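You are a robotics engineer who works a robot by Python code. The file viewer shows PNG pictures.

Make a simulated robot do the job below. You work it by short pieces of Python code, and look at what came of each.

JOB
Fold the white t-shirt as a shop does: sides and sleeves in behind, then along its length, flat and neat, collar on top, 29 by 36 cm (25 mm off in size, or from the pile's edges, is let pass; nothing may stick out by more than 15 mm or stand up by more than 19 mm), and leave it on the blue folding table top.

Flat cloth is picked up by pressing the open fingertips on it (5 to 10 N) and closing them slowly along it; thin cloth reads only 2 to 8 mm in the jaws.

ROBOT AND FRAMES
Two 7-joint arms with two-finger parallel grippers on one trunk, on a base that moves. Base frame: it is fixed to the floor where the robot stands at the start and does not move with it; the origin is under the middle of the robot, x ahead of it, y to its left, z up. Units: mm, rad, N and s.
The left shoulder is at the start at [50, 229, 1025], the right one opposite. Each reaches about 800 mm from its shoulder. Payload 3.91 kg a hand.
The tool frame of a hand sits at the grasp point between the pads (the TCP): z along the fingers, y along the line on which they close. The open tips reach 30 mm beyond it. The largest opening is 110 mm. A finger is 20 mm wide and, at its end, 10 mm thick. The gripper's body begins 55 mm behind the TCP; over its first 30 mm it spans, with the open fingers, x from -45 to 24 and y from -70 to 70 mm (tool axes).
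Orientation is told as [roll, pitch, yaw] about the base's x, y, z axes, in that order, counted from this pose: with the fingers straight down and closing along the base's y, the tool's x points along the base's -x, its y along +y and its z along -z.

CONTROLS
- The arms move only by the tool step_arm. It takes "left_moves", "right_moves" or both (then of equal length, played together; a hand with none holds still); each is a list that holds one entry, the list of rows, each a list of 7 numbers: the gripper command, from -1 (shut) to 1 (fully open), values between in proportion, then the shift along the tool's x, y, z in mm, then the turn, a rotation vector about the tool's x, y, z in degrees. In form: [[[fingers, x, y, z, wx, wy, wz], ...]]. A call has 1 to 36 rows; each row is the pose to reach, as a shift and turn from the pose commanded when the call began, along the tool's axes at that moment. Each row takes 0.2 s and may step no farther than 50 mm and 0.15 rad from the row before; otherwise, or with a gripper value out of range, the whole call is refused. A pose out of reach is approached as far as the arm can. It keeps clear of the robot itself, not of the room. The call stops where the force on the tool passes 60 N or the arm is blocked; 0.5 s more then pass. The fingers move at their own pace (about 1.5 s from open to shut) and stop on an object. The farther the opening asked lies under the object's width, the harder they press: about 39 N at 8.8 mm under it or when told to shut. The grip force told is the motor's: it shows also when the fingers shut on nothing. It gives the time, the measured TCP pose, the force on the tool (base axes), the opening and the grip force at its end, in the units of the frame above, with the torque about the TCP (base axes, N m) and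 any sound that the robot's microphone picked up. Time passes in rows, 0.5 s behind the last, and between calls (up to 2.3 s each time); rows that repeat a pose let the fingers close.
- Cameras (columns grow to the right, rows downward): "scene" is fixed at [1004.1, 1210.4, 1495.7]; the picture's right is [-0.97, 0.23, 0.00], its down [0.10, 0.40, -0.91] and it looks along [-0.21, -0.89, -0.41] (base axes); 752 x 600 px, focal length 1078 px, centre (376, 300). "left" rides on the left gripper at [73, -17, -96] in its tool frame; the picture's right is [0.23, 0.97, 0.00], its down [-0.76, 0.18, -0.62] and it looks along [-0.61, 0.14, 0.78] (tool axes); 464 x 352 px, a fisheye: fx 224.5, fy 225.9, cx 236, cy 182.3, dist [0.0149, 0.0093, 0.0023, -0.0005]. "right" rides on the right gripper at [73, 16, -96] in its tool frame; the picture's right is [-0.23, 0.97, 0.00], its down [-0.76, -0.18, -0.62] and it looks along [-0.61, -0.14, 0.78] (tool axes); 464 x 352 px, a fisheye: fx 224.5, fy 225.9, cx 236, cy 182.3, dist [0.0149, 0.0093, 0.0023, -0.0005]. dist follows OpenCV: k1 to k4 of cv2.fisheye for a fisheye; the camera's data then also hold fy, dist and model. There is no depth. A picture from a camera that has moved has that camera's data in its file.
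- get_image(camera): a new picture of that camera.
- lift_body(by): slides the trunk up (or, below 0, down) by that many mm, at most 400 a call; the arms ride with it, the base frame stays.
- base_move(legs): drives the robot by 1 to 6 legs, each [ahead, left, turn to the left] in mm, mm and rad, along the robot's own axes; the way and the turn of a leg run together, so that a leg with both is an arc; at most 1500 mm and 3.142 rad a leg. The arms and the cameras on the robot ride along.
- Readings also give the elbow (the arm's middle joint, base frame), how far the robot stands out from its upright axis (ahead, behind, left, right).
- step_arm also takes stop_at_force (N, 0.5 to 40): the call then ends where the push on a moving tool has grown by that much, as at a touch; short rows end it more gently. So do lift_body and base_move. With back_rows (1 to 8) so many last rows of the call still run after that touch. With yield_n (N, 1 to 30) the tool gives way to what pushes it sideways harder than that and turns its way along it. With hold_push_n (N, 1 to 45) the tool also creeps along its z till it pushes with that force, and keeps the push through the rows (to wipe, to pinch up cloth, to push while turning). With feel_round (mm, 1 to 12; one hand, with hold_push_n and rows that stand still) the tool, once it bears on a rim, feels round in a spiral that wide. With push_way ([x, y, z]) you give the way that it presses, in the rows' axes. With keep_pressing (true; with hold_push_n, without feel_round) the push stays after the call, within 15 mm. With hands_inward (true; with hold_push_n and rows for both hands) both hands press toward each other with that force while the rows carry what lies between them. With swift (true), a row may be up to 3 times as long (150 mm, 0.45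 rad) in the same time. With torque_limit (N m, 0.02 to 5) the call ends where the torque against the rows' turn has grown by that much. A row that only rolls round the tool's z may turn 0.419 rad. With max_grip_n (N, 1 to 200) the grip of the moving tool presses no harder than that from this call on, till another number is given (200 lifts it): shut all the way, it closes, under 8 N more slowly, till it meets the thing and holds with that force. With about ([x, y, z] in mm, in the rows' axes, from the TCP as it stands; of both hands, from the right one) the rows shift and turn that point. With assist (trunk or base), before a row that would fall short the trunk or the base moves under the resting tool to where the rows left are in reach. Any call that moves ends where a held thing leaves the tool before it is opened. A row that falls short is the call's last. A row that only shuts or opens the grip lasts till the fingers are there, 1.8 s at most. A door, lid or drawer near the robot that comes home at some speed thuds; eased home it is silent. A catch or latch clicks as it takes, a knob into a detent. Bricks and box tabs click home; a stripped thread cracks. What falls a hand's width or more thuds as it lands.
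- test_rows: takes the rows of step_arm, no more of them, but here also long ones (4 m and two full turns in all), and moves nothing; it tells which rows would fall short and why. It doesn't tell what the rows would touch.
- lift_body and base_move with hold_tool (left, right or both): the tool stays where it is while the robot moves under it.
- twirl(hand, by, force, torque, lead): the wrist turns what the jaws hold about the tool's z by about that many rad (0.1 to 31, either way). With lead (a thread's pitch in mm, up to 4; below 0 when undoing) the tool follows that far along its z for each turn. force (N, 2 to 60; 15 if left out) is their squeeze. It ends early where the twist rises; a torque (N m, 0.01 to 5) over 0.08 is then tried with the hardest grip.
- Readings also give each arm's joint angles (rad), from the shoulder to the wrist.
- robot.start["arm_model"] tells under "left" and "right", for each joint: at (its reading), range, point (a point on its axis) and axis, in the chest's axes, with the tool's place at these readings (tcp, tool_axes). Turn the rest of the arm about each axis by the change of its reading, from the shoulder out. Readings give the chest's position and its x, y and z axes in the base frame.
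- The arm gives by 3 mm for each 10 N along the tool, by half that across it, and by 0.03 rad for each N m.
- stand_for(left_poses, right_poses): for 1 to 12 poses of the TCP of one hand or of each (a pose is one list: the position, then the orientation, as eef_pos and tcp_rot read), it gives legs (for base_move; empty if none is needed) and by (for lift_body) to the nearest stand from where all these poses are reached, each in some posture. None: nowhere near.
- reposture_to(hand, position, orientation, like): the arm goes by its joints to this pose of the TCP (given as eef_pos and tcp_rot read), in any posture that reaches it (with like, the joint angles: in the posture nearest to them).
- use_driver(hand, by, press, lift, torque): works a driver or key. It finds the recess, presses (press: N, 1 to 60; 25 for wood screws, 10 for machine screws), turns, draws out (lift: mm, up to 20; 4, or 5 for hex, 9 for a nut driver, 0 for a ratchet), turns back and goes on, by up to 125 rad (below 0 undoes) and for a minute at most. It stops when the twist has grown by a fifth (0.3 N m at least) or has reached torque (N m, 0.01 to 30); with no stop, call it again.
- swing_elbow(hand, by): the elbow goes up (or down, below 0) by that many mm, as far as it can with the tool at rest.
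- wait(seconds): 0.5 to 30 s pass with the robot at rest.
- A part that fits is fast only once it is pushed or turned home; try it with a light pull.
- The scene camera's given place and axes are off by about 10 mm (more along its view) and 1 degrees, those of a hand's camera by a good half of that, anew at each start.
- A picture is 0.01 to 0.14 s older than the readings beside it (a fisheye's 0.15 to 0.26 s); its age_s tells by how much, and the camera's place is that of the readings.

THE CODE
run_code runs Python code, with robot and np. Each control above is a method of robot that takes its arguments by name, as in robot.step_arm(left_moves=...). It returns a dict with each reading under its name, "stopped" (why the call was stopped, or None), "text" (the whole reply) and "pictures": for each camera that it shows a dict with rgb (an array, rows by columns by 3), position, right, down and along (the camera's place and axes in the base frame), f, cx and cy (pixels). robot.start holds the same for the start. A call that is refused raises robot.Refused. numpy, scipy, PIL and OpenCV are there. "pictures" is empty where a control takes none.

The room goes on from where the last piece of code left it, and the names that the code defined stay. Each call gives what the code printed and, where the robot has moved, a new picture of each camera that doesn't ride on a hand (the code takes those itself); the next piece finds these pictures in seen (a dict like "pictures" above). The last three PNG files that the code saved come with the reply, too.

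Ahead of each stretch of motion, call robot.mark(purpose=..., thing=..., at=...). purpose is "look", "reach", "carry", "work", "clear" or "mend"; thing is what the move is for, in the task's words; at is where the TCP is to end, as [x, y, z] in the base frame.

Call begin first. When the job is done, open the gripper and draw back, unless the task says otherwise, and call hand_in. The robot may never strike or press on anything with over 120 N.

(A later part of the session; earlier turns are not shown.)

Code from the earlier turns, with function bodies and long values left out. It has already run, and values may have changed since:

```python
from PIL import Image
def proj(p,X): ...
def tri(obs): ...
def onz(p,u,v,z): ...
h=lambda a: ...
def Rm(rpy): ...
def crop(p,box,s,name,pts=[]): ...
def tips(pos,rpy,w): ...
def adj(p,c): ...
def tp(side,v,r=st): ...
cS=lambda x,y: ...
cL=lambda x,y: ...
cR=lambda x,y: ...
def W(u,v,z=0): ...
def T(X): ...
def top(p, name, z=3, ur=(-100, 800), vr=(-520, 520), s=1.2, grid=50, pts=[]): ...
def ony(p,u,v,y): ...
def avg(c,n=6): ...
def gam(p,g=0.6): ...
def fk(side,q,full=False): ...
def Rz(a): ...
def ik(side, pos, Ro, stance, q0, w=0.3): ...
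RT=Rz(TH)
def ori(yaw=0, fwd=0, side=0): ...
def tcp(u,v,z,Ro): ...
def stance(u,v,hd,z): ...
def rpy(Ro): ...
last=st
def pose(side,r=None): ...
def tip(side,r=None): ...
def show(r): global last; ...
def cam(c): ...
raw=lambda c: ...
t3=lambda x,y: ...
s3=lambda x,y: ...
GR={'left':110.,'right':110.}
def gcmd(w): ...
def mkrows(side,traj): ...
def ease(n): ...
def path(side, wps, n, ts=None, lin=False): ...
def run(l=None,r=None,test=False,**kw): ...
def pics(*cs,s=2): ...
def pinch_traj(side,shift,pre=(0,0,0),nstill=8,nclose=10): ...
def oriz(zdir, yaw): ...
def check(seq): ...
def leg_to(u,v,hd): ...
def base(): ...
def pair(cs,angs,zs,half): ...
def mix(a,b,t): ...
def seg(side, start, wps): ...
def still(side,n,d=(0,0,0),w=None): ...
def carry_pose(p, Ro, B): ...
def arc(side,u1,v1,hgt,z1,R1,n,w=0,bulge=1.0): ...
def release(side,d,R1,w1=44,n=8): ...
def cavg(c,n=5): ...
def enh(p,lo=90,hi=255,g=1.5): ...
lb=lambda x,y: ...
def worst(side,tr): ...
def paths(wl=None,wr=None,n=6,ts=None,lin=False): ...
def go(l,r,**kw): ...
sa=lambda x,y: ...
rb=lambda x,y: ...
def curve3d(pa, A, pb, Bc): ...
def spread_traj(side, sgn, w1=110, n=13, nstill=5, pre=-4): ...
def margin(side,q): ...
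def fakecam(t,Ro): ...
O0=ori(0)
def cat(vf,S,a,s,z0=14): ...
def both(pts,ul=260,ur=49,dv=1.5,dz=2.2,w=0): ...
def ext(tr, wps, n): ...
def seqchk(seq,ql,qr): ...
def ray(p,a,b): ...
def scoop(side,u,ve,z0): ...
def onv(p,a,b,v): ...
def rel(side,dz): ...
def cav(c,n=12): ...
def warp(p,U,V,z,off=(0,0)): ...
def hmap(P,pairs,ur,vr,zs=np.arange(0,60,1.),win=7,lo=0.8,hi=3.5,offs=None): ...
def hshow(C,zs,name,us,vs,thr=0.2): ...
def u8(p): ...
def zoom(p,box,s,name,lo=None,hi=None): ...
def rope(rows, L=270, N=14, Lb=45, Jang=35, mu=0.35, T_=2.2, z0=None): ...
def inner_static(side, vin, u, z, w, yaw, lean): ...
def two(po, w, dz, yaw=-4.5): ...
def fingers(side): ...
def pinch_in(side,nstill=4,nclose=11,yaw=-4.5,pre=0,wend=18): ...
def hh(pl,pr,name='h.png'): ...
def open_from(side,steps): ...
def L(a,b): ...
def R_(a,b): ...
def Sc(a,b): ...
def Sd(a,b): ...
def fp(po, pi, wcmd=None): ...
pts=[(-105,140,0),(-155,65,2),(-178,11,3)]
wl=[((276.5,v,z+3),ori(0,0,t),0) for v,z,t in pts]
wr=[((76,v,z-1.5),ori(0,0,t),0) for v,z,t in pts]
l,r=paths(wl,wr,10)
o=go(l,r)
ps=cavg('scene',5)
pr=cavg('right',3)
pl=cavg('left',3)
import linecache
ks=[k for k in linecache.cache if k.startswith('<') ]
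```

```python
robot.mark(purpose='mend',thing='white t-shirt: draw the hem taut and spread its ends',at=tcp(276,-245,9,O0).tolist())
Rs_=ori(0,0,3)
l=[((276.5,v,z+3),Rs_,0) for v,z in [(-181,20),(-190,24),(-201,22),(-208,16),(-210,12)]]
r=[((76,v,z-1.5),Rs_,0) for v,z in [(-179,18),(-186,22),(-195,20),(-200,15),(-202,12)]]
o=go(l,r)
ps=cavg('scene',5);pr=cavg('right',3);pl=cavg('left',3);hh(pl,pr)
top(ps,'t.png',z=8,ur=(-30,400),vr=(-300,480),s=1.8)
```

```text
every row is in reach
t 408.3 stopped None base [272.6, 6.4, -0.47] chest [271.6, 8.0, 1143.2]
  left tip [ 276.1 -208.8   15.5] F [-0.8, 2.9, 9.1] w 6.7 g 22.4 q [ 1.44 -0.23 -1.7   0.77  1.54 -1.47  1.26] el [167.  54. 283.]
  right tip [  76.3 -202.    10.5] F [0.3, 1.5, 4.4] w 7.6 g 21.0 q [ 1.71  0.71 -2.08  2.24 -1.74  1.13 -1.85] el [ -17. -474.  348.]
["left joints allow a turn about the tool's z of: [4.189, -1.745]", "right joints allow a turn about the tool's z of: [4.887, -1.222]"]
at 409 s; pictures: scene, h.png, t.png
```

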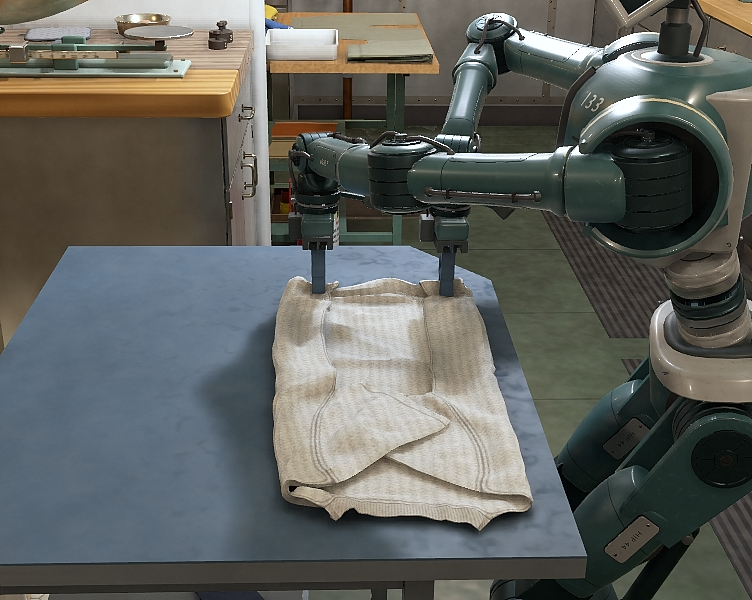

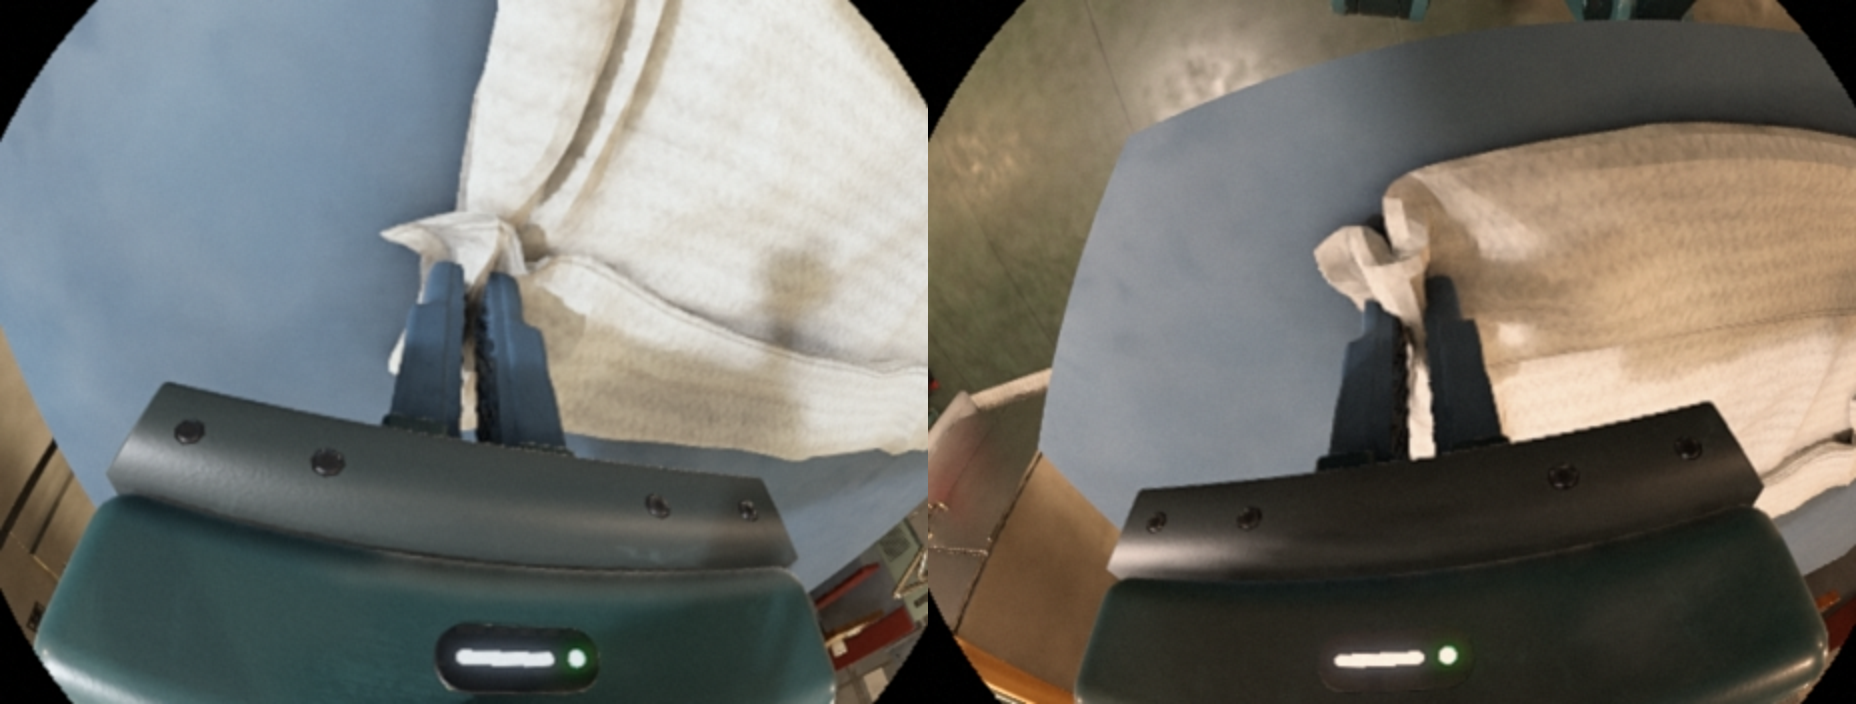

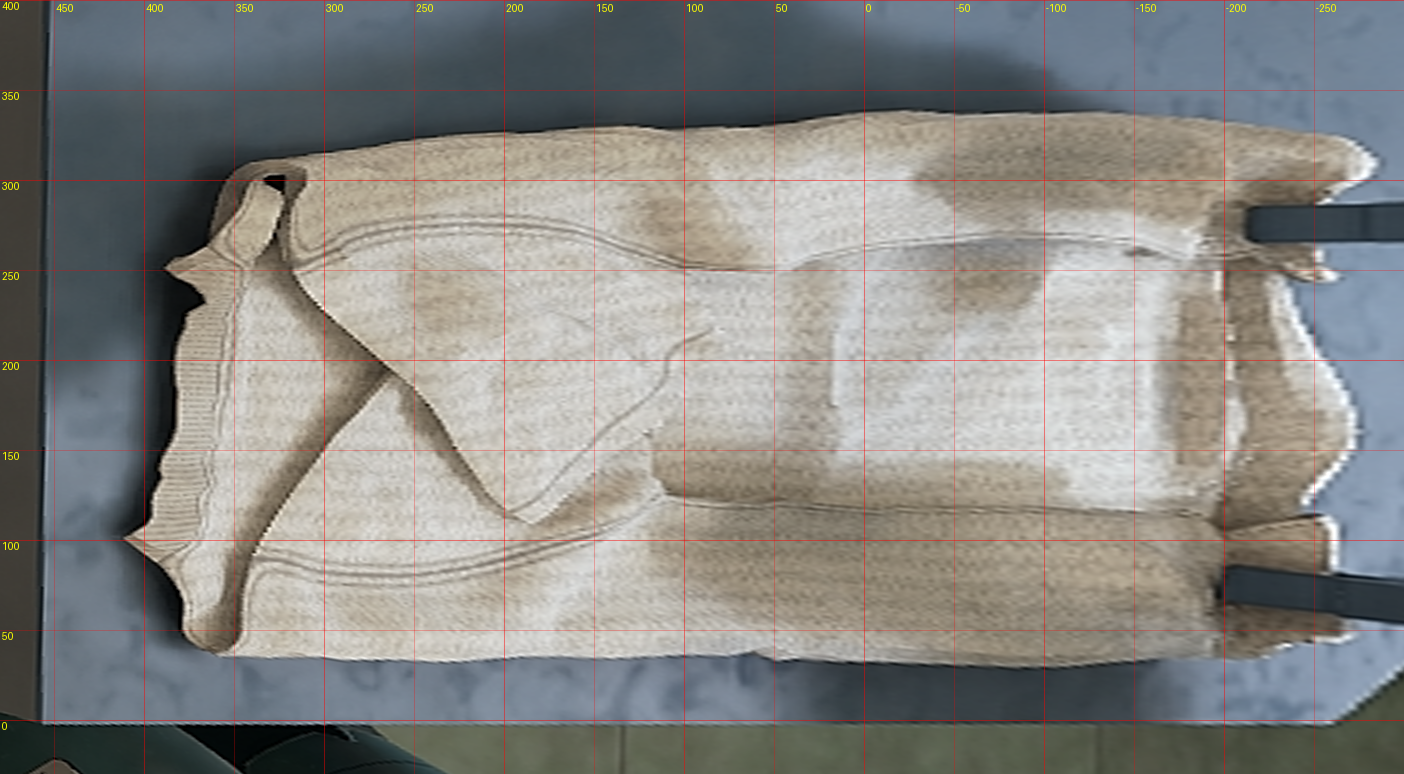

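```python
Rs_=ori(0,0,1.5);ys=RT.T@Rs_[:,1]
def from_outer(side,steps):
    pi,po=fingers(side);return [(po+[0,0,dz]+ys*w/2,Rs_,w) for w,dz in steps]
l=from_outer('left',[(14,4),(24,5),(32,3),(32,-1)]);r=from_outer('right',[(12,1),(16,2),(18,1),(18,-1)])
o=go(l,r)
def stroke(side,w1,n=12,nstill=3,pre=-2):
    pi,po=fingers(side);_,Ro=pose(side);y=RT.T@Ro[:,1];w0=GR[side]
    ws=[w0]*nstill+list(np.linspace(w0,w1,n+1)[1:])+[w1]
    return [(pi+[0,0,pre]-y*w/2,Ro,w) for w in ws]
o=run(stroke('left',108),stroke('right',108),hold_push_n=5)
ps=cavg('scene',5);pr=cavg('right',3);pl=cavg('left',3);hh(pl,pr)
top(ps,'t.png',z=8,ur=(-30,400),vr=(-340,440),s=1.8)
```

```text
every row is in reach
t 409.9 stopped None base [272.6, 6.4, -0.47] chest [272.3, 7.6, 1143.8]
  left tip [ 277.  -196.8   10.7] F [-0.3, 0.3, 0.7] w 31.6 g 0.2 q [ 1.45 -0.13 -1.72  0.92  1.56 -1.41  1.31] el [181.  78. 285.]
  right tip [  76.5 -197.1    8.1] F [-0.3, 0.5, 0.7] w 16.0 g 0.8 q [ 1.7   0.66 -2.08  2.23 -1.75  1.15 -1.81] el [  -7. -466.  348.]
["left joints allow a turn about the tool's z of: [4.189, -1.571]", "right joints allow a turn about the tool's z of: [4.887, -1.222]"]
t 413.3 stopped None base [272.6, 6.4, -0.47] chest [271.9, 8.0, 1143.8]
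  left tip [ 277.7 -234.6    7.9] F [-0.3, 2.6, 5.7] w 107.5 g 0.0 q [ 1.42 -0.32 -1.7   0.62  1.55 -1.42  1.2 ] el [151.  30. 278.]
  right tip [  75.8 -243.5    4. ] F [-0.1, 0.6, 1.7] w 108.4 g 0.3 q [ 1.72  0.82 -2.12  2.23 -1.76  1.14 -1.96] el [ -45. -495.  347.]
["left joints allow a turn about the tool's z of: [4.189, -1.745]", "right joints allow a turn about the tool's z of: [5.061, -1.047]"]
at 413 s; pictures: scene, h.png, t.png
```

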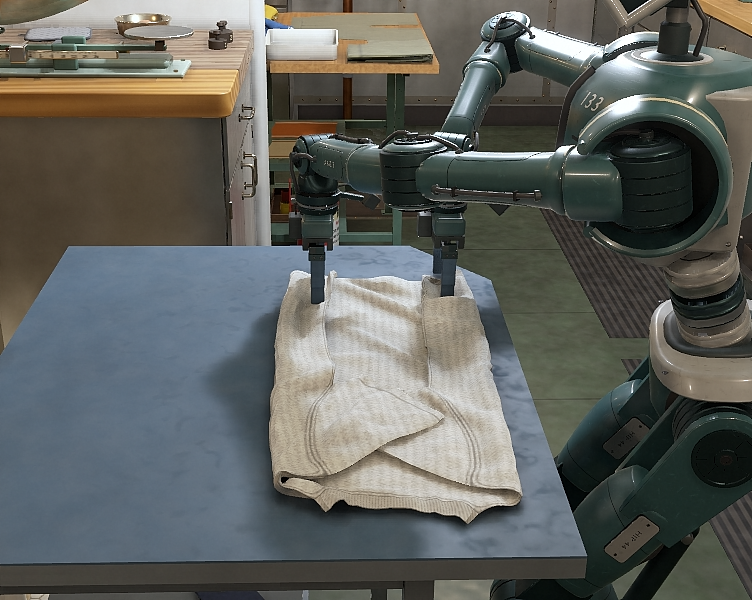

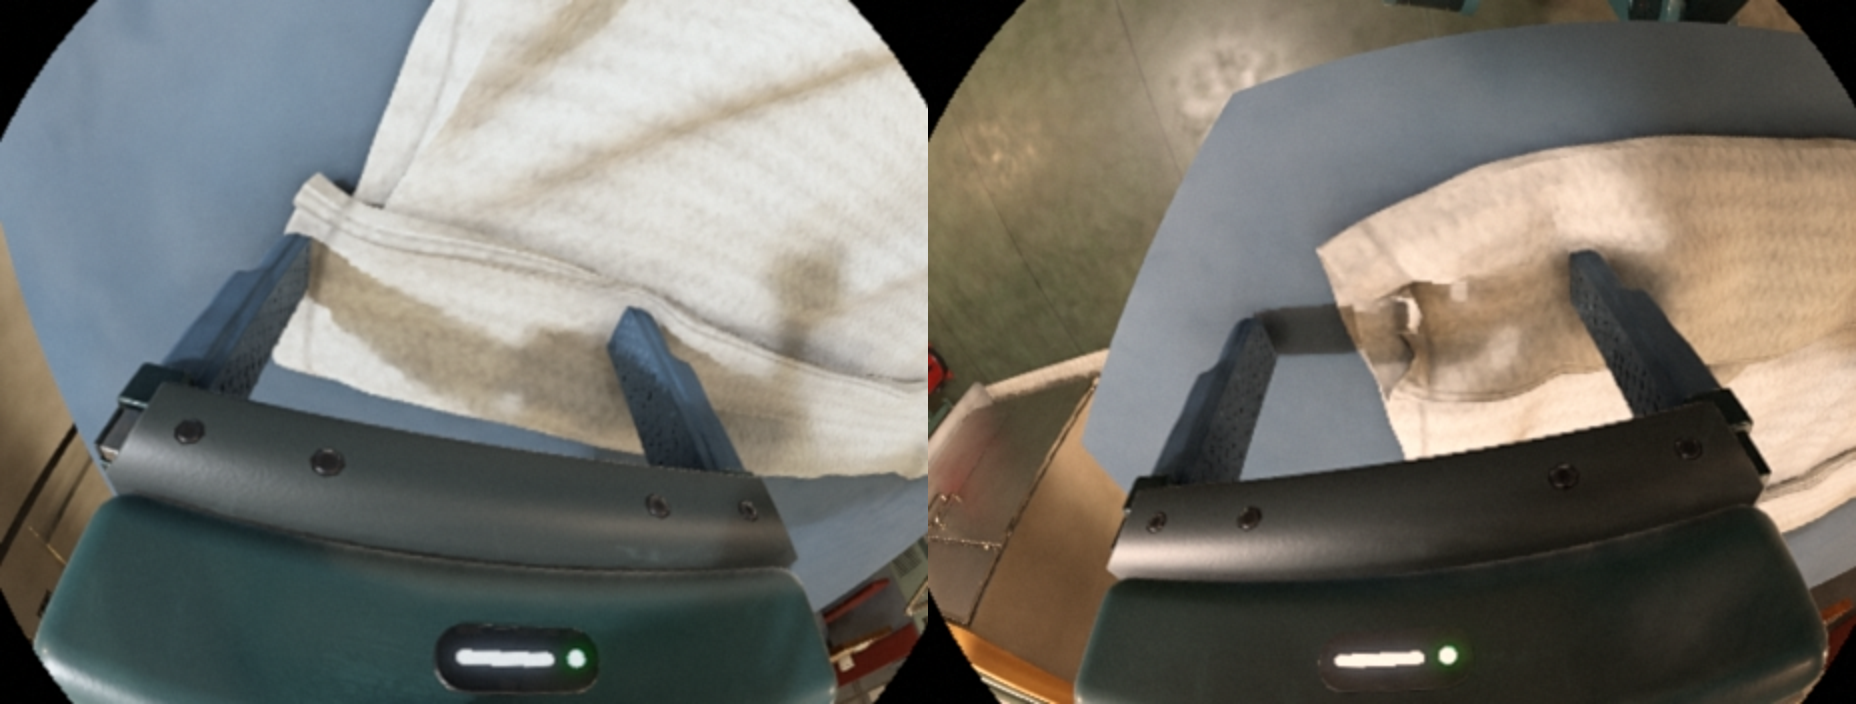

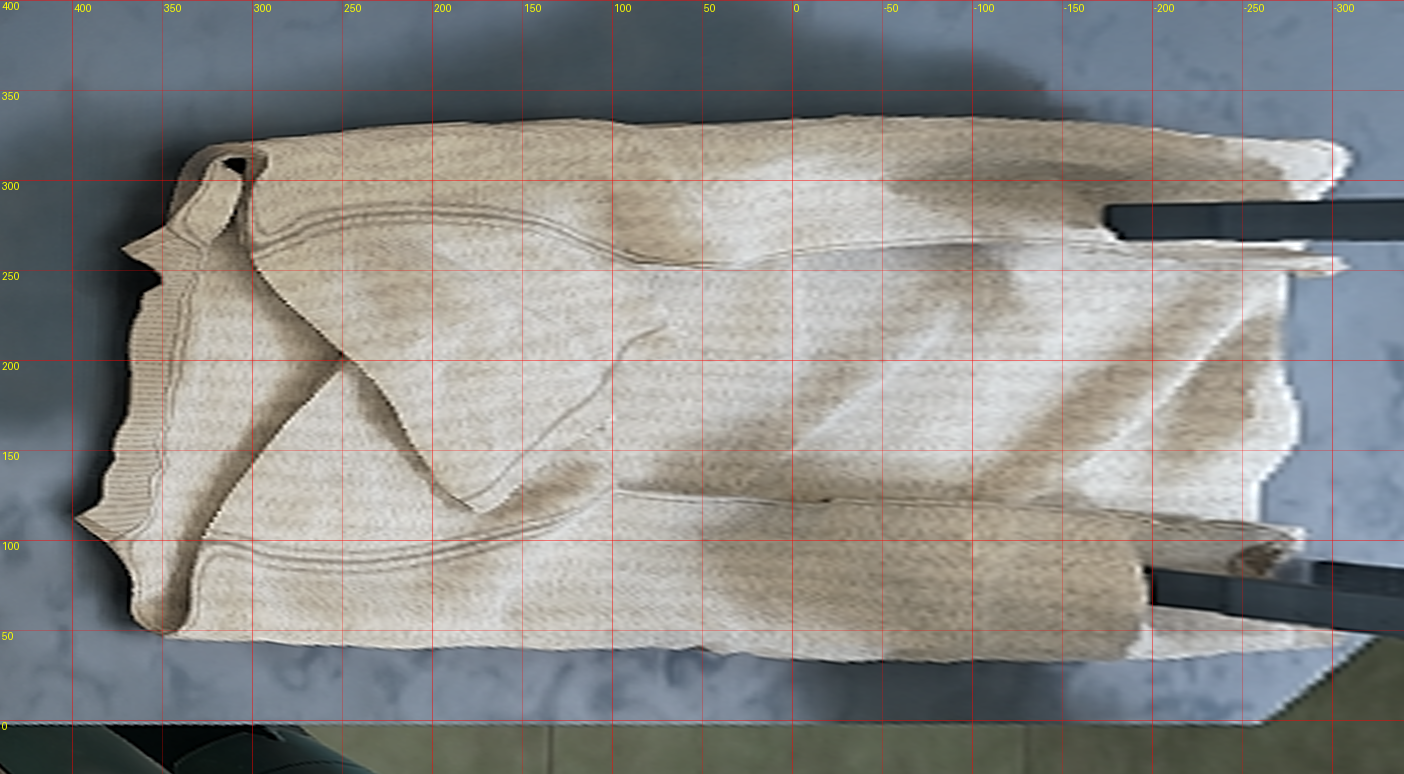

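```python
Rc=ori(-90,0,4.8)
print((RT.T@Rc).round(2))
robot.mark(purpose='mend',thing='white t-shirt: draw the far side flap further in',at=tcp(249,-45,14,Rc).tolist())
wl=[((277,-228,32),ori(-4,0,1.5),104),((268,-130,50),ori(-40,0,3),70),((251,-52,36),ori(-82,0,4.5),42),((249,-45,19),Rc,37)]
wr=[((78,-243,28),ori(-3,0,1.5),104),((105,-245,48),ori(-30,0,3),80),((225,-228,38),ori(-80,0,4.5),44),((245,-220,15),Rc,37)]
l,r=paths(wl,wr,14,ts=[0.12,0.48,0.86,1])
print(len(l),min(np.linalg.norm(a[0]-b[0]) for a,b in zip(l,r)))
o=go(l,r)
ps=cavg('scene',5);pr=cavg('right',3);pl=cavg('left',3);hh(pl,pr)
top(pl,'a.png',z=7,ur=(90,360),vr=(-130,120),s=3,grid=10)
top(pr,'b.png',z=7,ur=(90,360),vr=(-310,-60),s=3,grid=10)
```

```text
[[-0.    1.    0.08]
 [ 1.    0.    0.  ]
 [ 0.    0.08 -1.  ]]
22 175.09140470051636
every row is in reach
t 418.4 stopped None base [272.6, 6.4, -0.47] chest [272.4, 7.6, 1142.0]
  left tip [248.2 -45.   17.5] F [-0.2, 0.5, 0.3] w 37.5 g 0.1 q [ 1.53  0.42 -1.79  1.73  1.42 -1.35  0.02] el [212. 246. 306.]
  right tip [ 245.3 -219.9   15. ] F [-0.5, 0.5, 0.7] w 36.4 g 0.2 q [ 1.66  0.48 -1.97  1.63 -1.57  1.16 -0.67] el [  33. -424.  339.]
["left joints allow a turn about the tool's z of: [2.967, -2.967]", "right joints allow a turn about the tool's z of: [3.665, -2.269]"]
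at 418 s; pictures: scene, h.png, a.png, b.png
```

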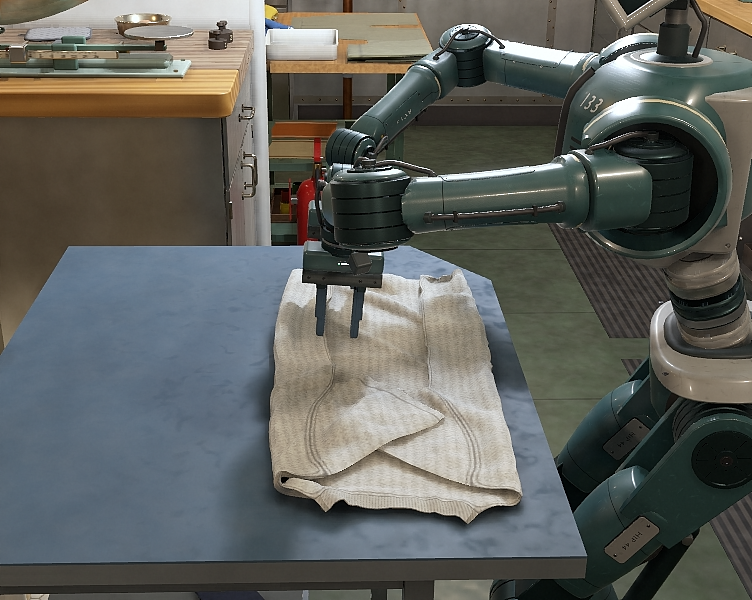

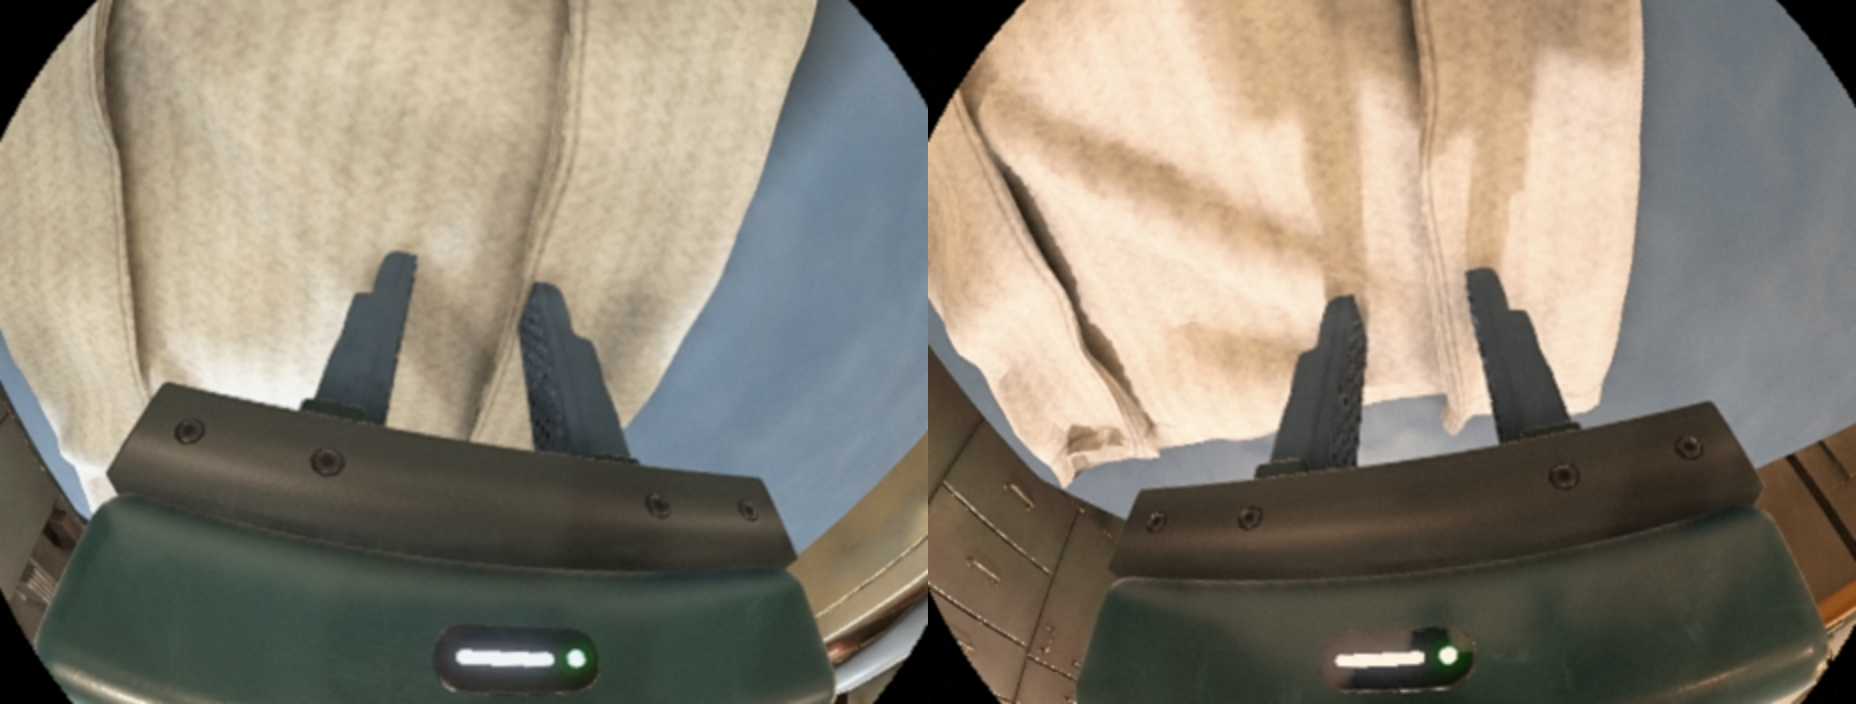

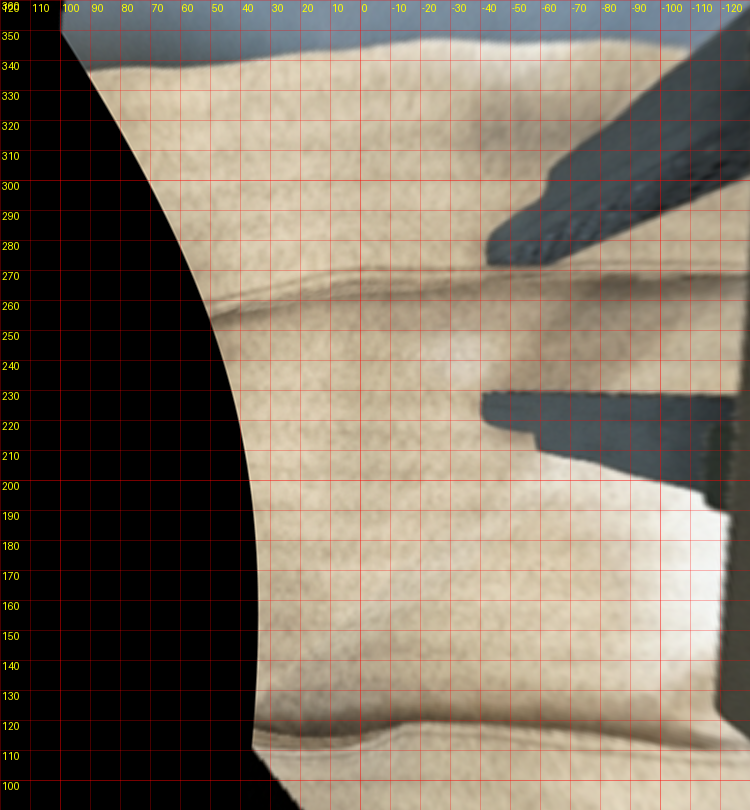

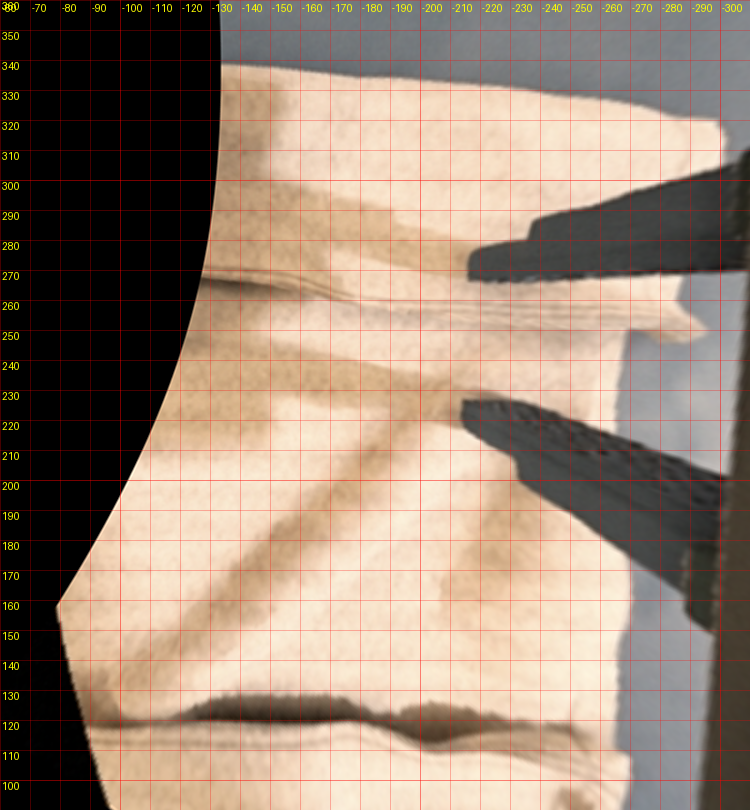

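```python
def draw(upin,v,zpin,w0,w1,sgn,dz=4,nstill=6,n=7):
    # sgn +1: the flap lies under the +y (far) finger; the pin finger stays at upin
    tr=[]
    for w in [w0]*nstill+list(np.linspace(w0,w1,n+1)[1:])+[w1]:
        lean=np.degrees(np.arctan2(dz,w+10))*sgn;Ro=ori(-90,0,lean);y=RT.T@Ro[:,1]
        tr.append((np.array([upin,v,zpin+10*abs(y[2])])+sgn*y*w/2,Ro,w))
    return tr
l=draw(231,-45,7.5,37,13,1);r=draw(224,-220,4,37,14,1)
print(l[0][0],l[-1][0],r[0][0])
o=run(l,r,hold_push_n=5)
ps=cavg('scene',5);pr=cavg('right',3);pl=cavg('left',3);hh(pl,pr)
top(ps,'t.png',z=8,ur=(-30,400),vr=(-340,440),s=1.8)
```

```text
[249.433 -45.      9.917] [237.404 -45.     10.327] [ 242.433 -220.       6.417]
t 421.4 stopped None base [272.7, 6.4, -0.47] chest [271.8, 7.9, 1142.0]
  left tip [238.8 -45.8   7.1] F [1.1, 0.1, 6.2] w 12.0 g 0.0 q [ 1.52  0.41 -1.83  1.82  1.28 -1.34  0.15] el [212. 244. 302.]
  right tip [ 232.6 -219.6    3.7] F [1.1, 0.2, 6.1] w 13.7 g 0.0 q [ 1.66  0.53 -2.    1.77 -1.74  1.08 -0.53] el [  24. -437.  337.]
["left joints allow a turn about the tool's z of: [3.142, -2.967]", "right joints allow a turn about the tool's z of: [3.665, -2.443]"]
at 421 s; pictures: scene, h.png, t.png
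```

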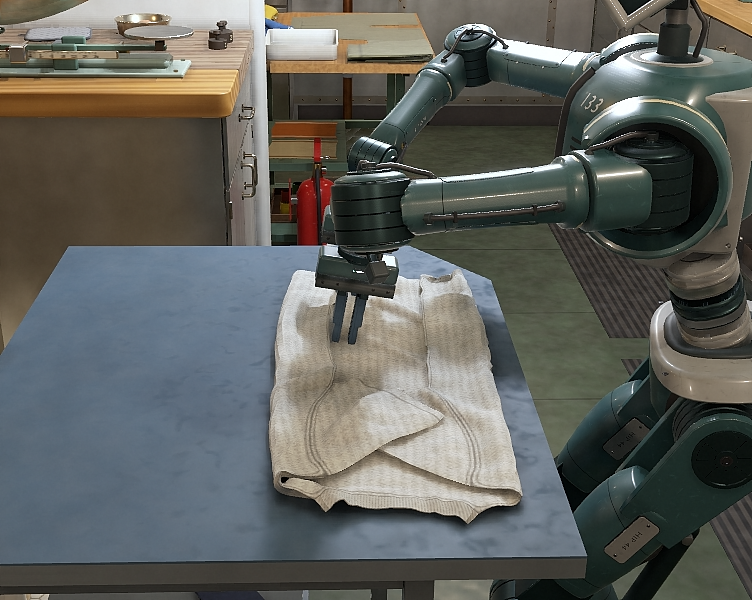

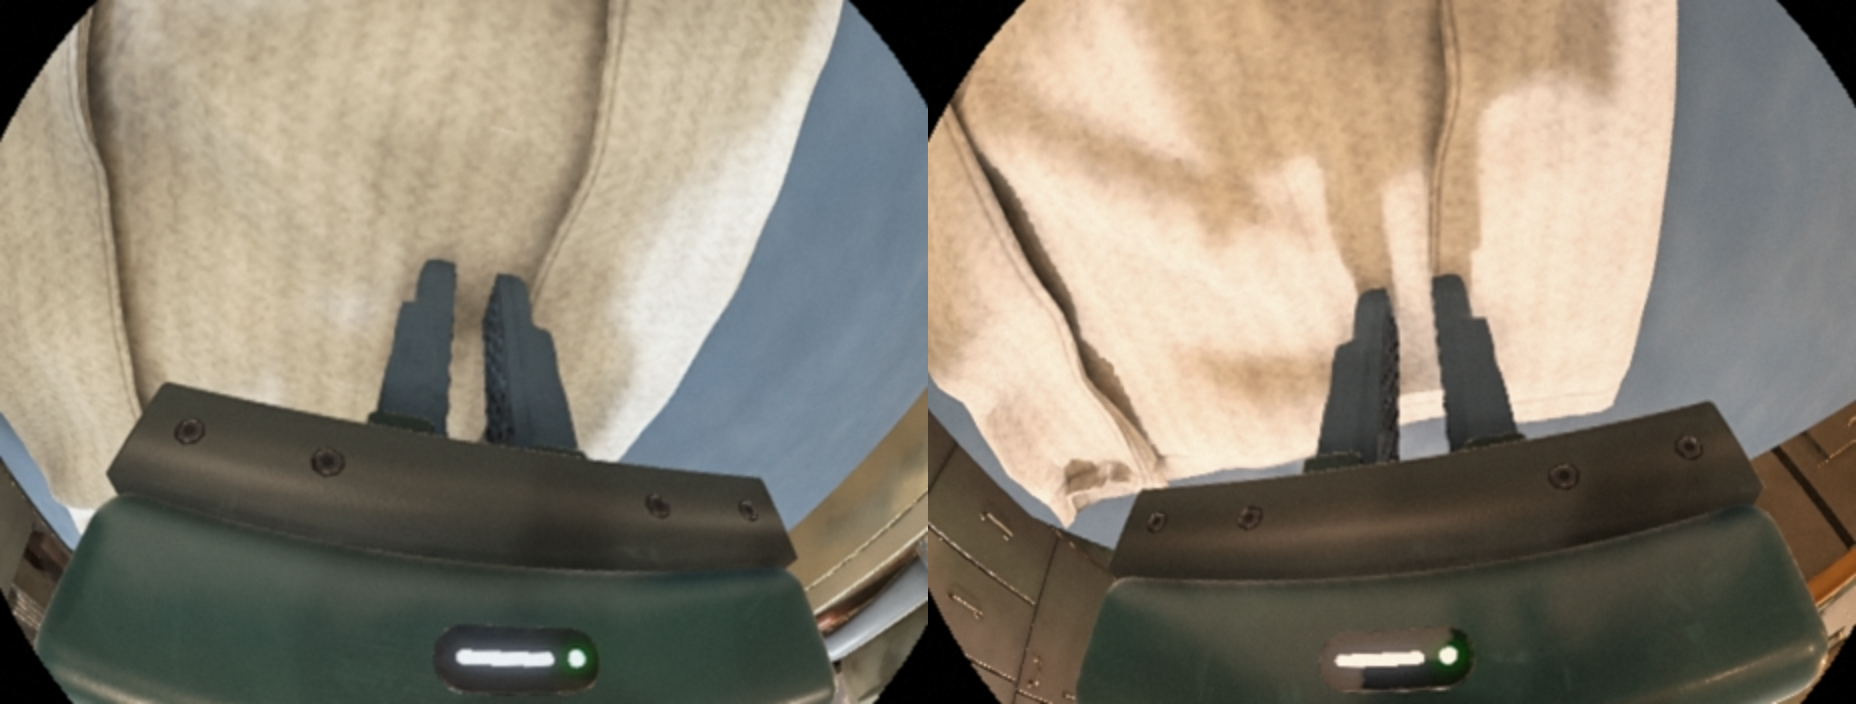

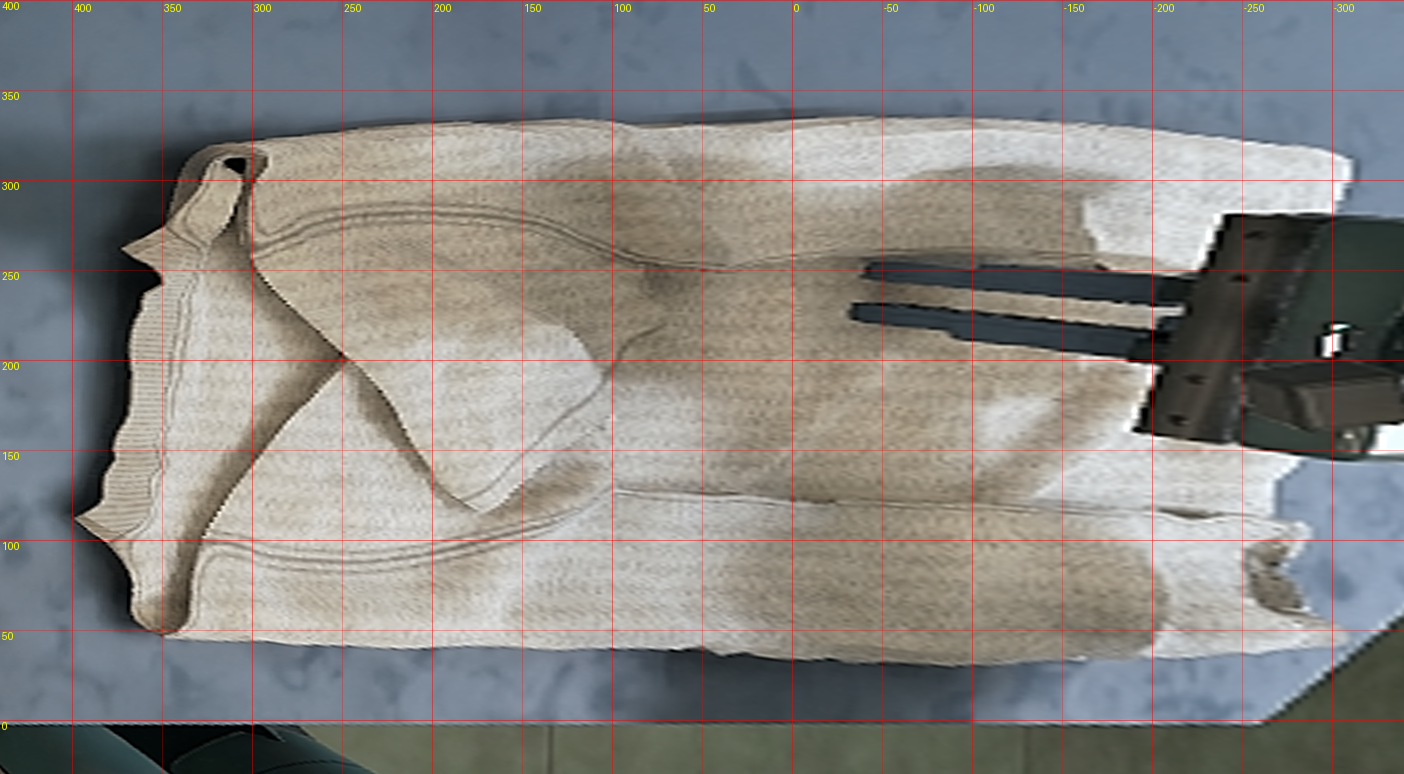

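```python
def reset_to(side,row,zup,n=5):
    p=tip(side);c,Ro,w=row
    wps=[((p[0]+0.15*(c[0]-p[0]),p[1]+0.1*(c[1]-p[1]),p[2]+zup),pose(side)[1],GR[side]+0.2*(w-GR[side])),((c[0],c[1],c[2]+zup),Ro,w),((c[0],c[1],c[2]+4),Ro,w)]
    return wps
l2=draw(233,-55,5.5,37,16,1,dz=1.8,nstill=4,n=6);r2=draw(224,-226,2.5,31,17,1,dz=1.8,nstill=4,n=6)
l,r=paths(reset_to('left',l2[0],16),reset_to('right',r2[0],12),6)
o=go(l,r)
o=run(l2,r2,hold_push_n=6)
print(last['left_moment'],last['right_moment'])
ps=cavg('scene',5);pr=cavg('right',3);pl=cavg('left',3);hh(pl,pr)
top(ps,'t.png',z=8,ur=(-30,400),vr=(-340,440),s=1.8)
```

```text
every row is in reach
t 423.3 stopped None base [272.7, 6.4, -0.47] chest [272.3, 7.5, 1142.0]
  left tip [250.9 -54.4   8. ] F [-0.3, 0.5, 0.7] w 37.2 g 0.1 q [ 1.49  0.39 -1.77  1.66  1.44 -1.35 -0.03] el [212. 236. 295.]
  right tip [ 238.9 -227.1    5.4] F [-0.5, 0.7, 1.2] w 28.6 g 0.1 q [ 1.64  0.49 -1.97  1.62 -1.56  1.18 -0.7 ] el [  32. -427.  333.]
["left joints allow a turn about the tool's z of: [2.967, -2.967]", "right joints allow a turn about the tool's z of: [3.665, -2.269]"]
t 426.4 stopped None base [272.6, 6.4, -0.47] chest [271.8, 7.9, 1142.0]
  left tip [241.7 -55.3   6.1] F [1.3, 0.4, 5.8] w 16.0 g 0.0 q [ 1.49  0.39 -1.78  1.72  1.39 -1.34  0.04] el [212. 239. 294.]
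  right tip [ 232.8 -224.5    2.8] F [0.1, 0.5, 5.8] w 15.4 g 1.2 q [ 1.64  0.51 -1.98  1.67 -1.61  1.15 -0.65] el [  29. -430.  332.]
["left joints allow a turn about the tool's z of: [2.967, -2.967]", "right joints allow a turn about the tool's z of: [3.665, -2.269]"]
[-0.03, 0.04, 0.0] [-0.1, -0.1, 0.0]
at 427 s; pictures: scene, h.png, t.png
```

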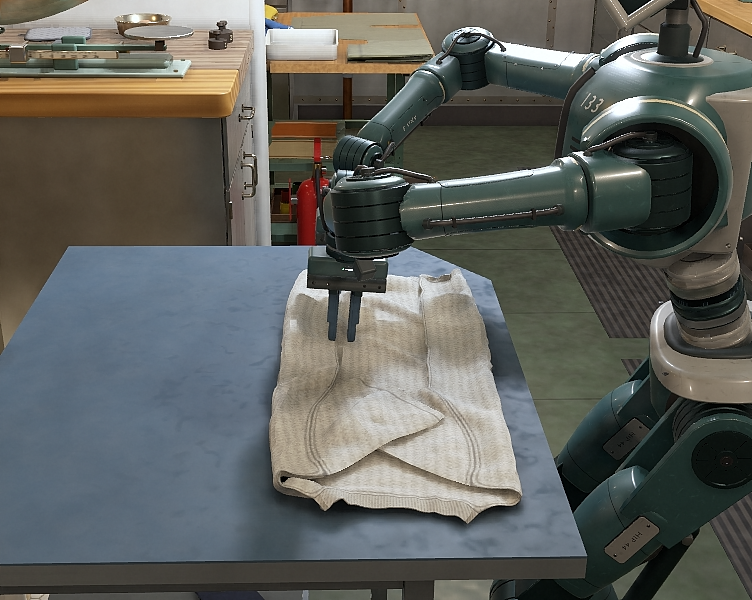

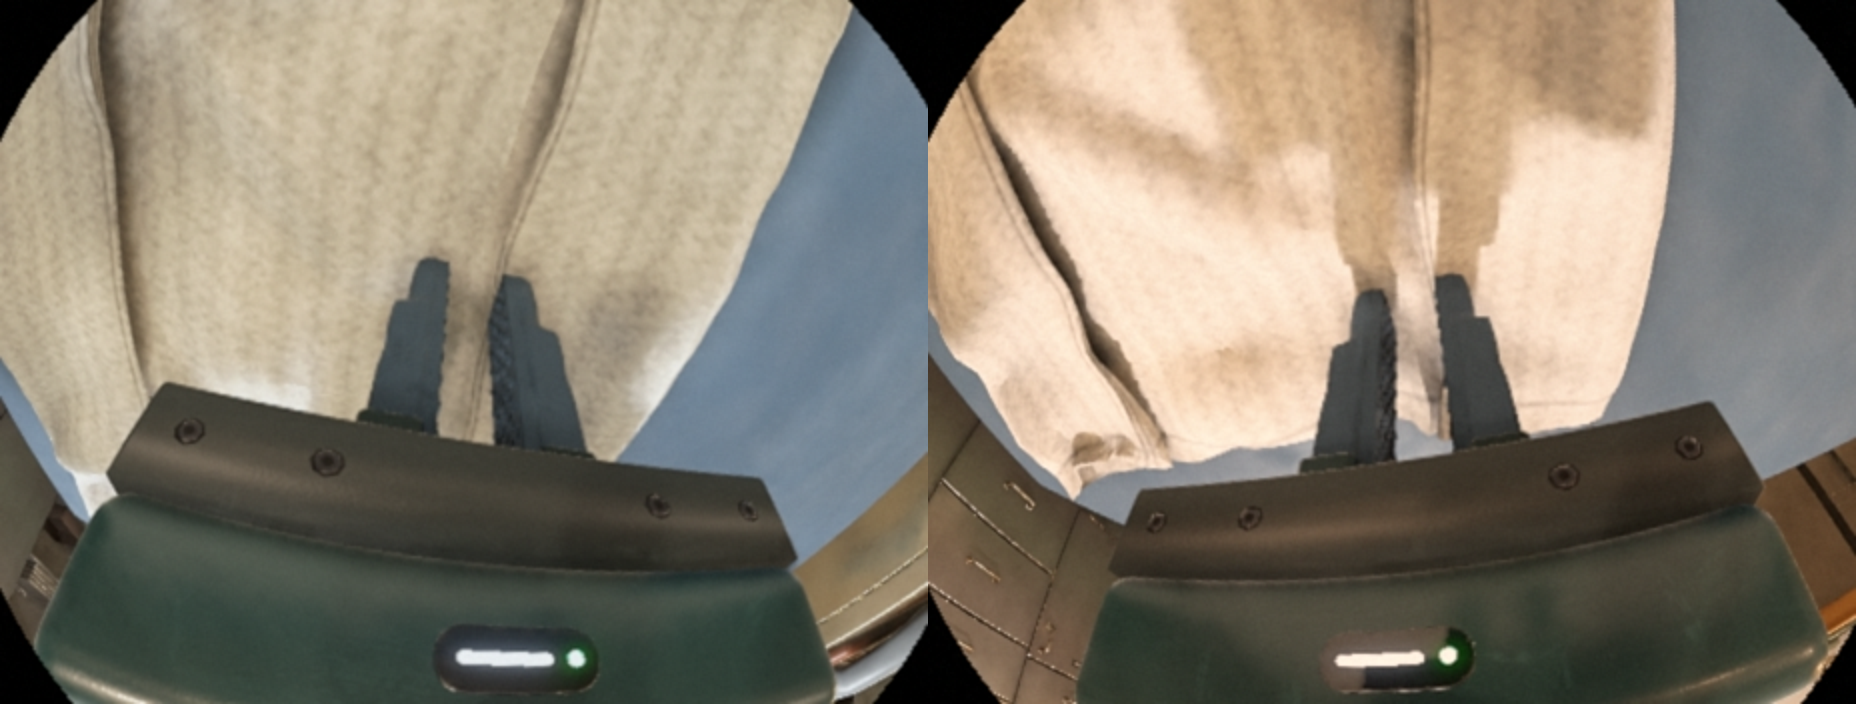

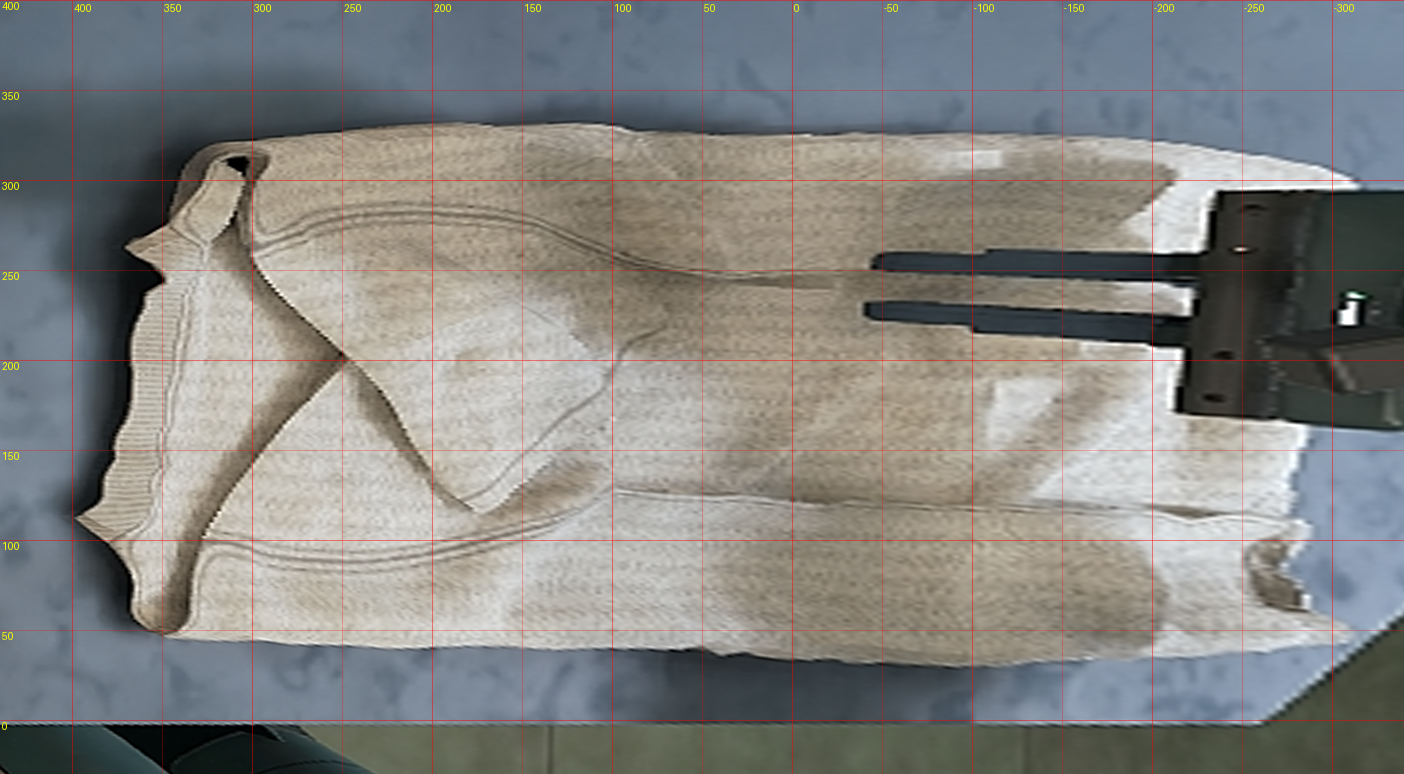

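```python
l2=draw(149,-52,5,40,14,-1,dz=1.8,nstill=5,n=7);r2=draw(142,-224,1.5,40,16,-1,dz=1.8,nstill=5,n=7)
robot.mark(purpose='mend',thing='white t-shirt: draw the near side flap further in',at=tcp(*l2[0][0],l2[0][1]).tolist())
def hop(side,row,zup,zend):
    p=tip(side);c,Ro,w=row
    return [((p[0]+0.04*(c[0]-p[0]),p[1]+0.04*(c[1]-p[1]),p[2]+zup*0.75),pose(side)[1],GR[side]+0.15*(w-GR[side])),(((p[0]+c[0])/2,(p[1]+c[1])/2,c[2]+zup*1.15),Ro,(w+GR[side])/2),((c[0]-0.04*(c[0]-p[0]),c[1]-0.04*(c[1]-p[1]),c[2]+zup*0.85),Ro,w),((c[0],c[1],c[2]+zend),Ro,w)]
l,r=paths(hop('left',l2[0],32,12),hop('right',r2[0],32,12),9)
o=go(l,r)
ps=cavg('scene',5);pr=cavg('right',3);pl=cavg('left',3);hh(pl,pr)
top(ps,'t.png',z=8,ur=(-30,400),vr=(-340,440),s=1.8)
```

```text
every row is in reach
t 429.0 stopped None base [272.6, 6.4, -0.47] chest [272.4, 7.3, 1144.0]
  left tip [128.6 -51.5  15.4] F [0.0, 0.5, 0.3] w 40.9 g 0.1 q [ 1.47  0.38 -1.77  2.    1.42 -1.39  0.32] el [211. 233. 291.]
  right tip [ 121.2 -224.5   12.2] F [-0.4, 0.6, 0.3] w 40.6 g 0.2 q [ 1.68  0.67 -2.01  2.05 -1.63  1.22 -0.46] el [  -8. -467.  342.]
["left joints allow a turn about the tool's z of: [3.316, -2.793]", "right joints allow a turn about the tool's z of: [3.491, -2.443]"]
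at 429 s; pictures: scene, h.png, t.png
```

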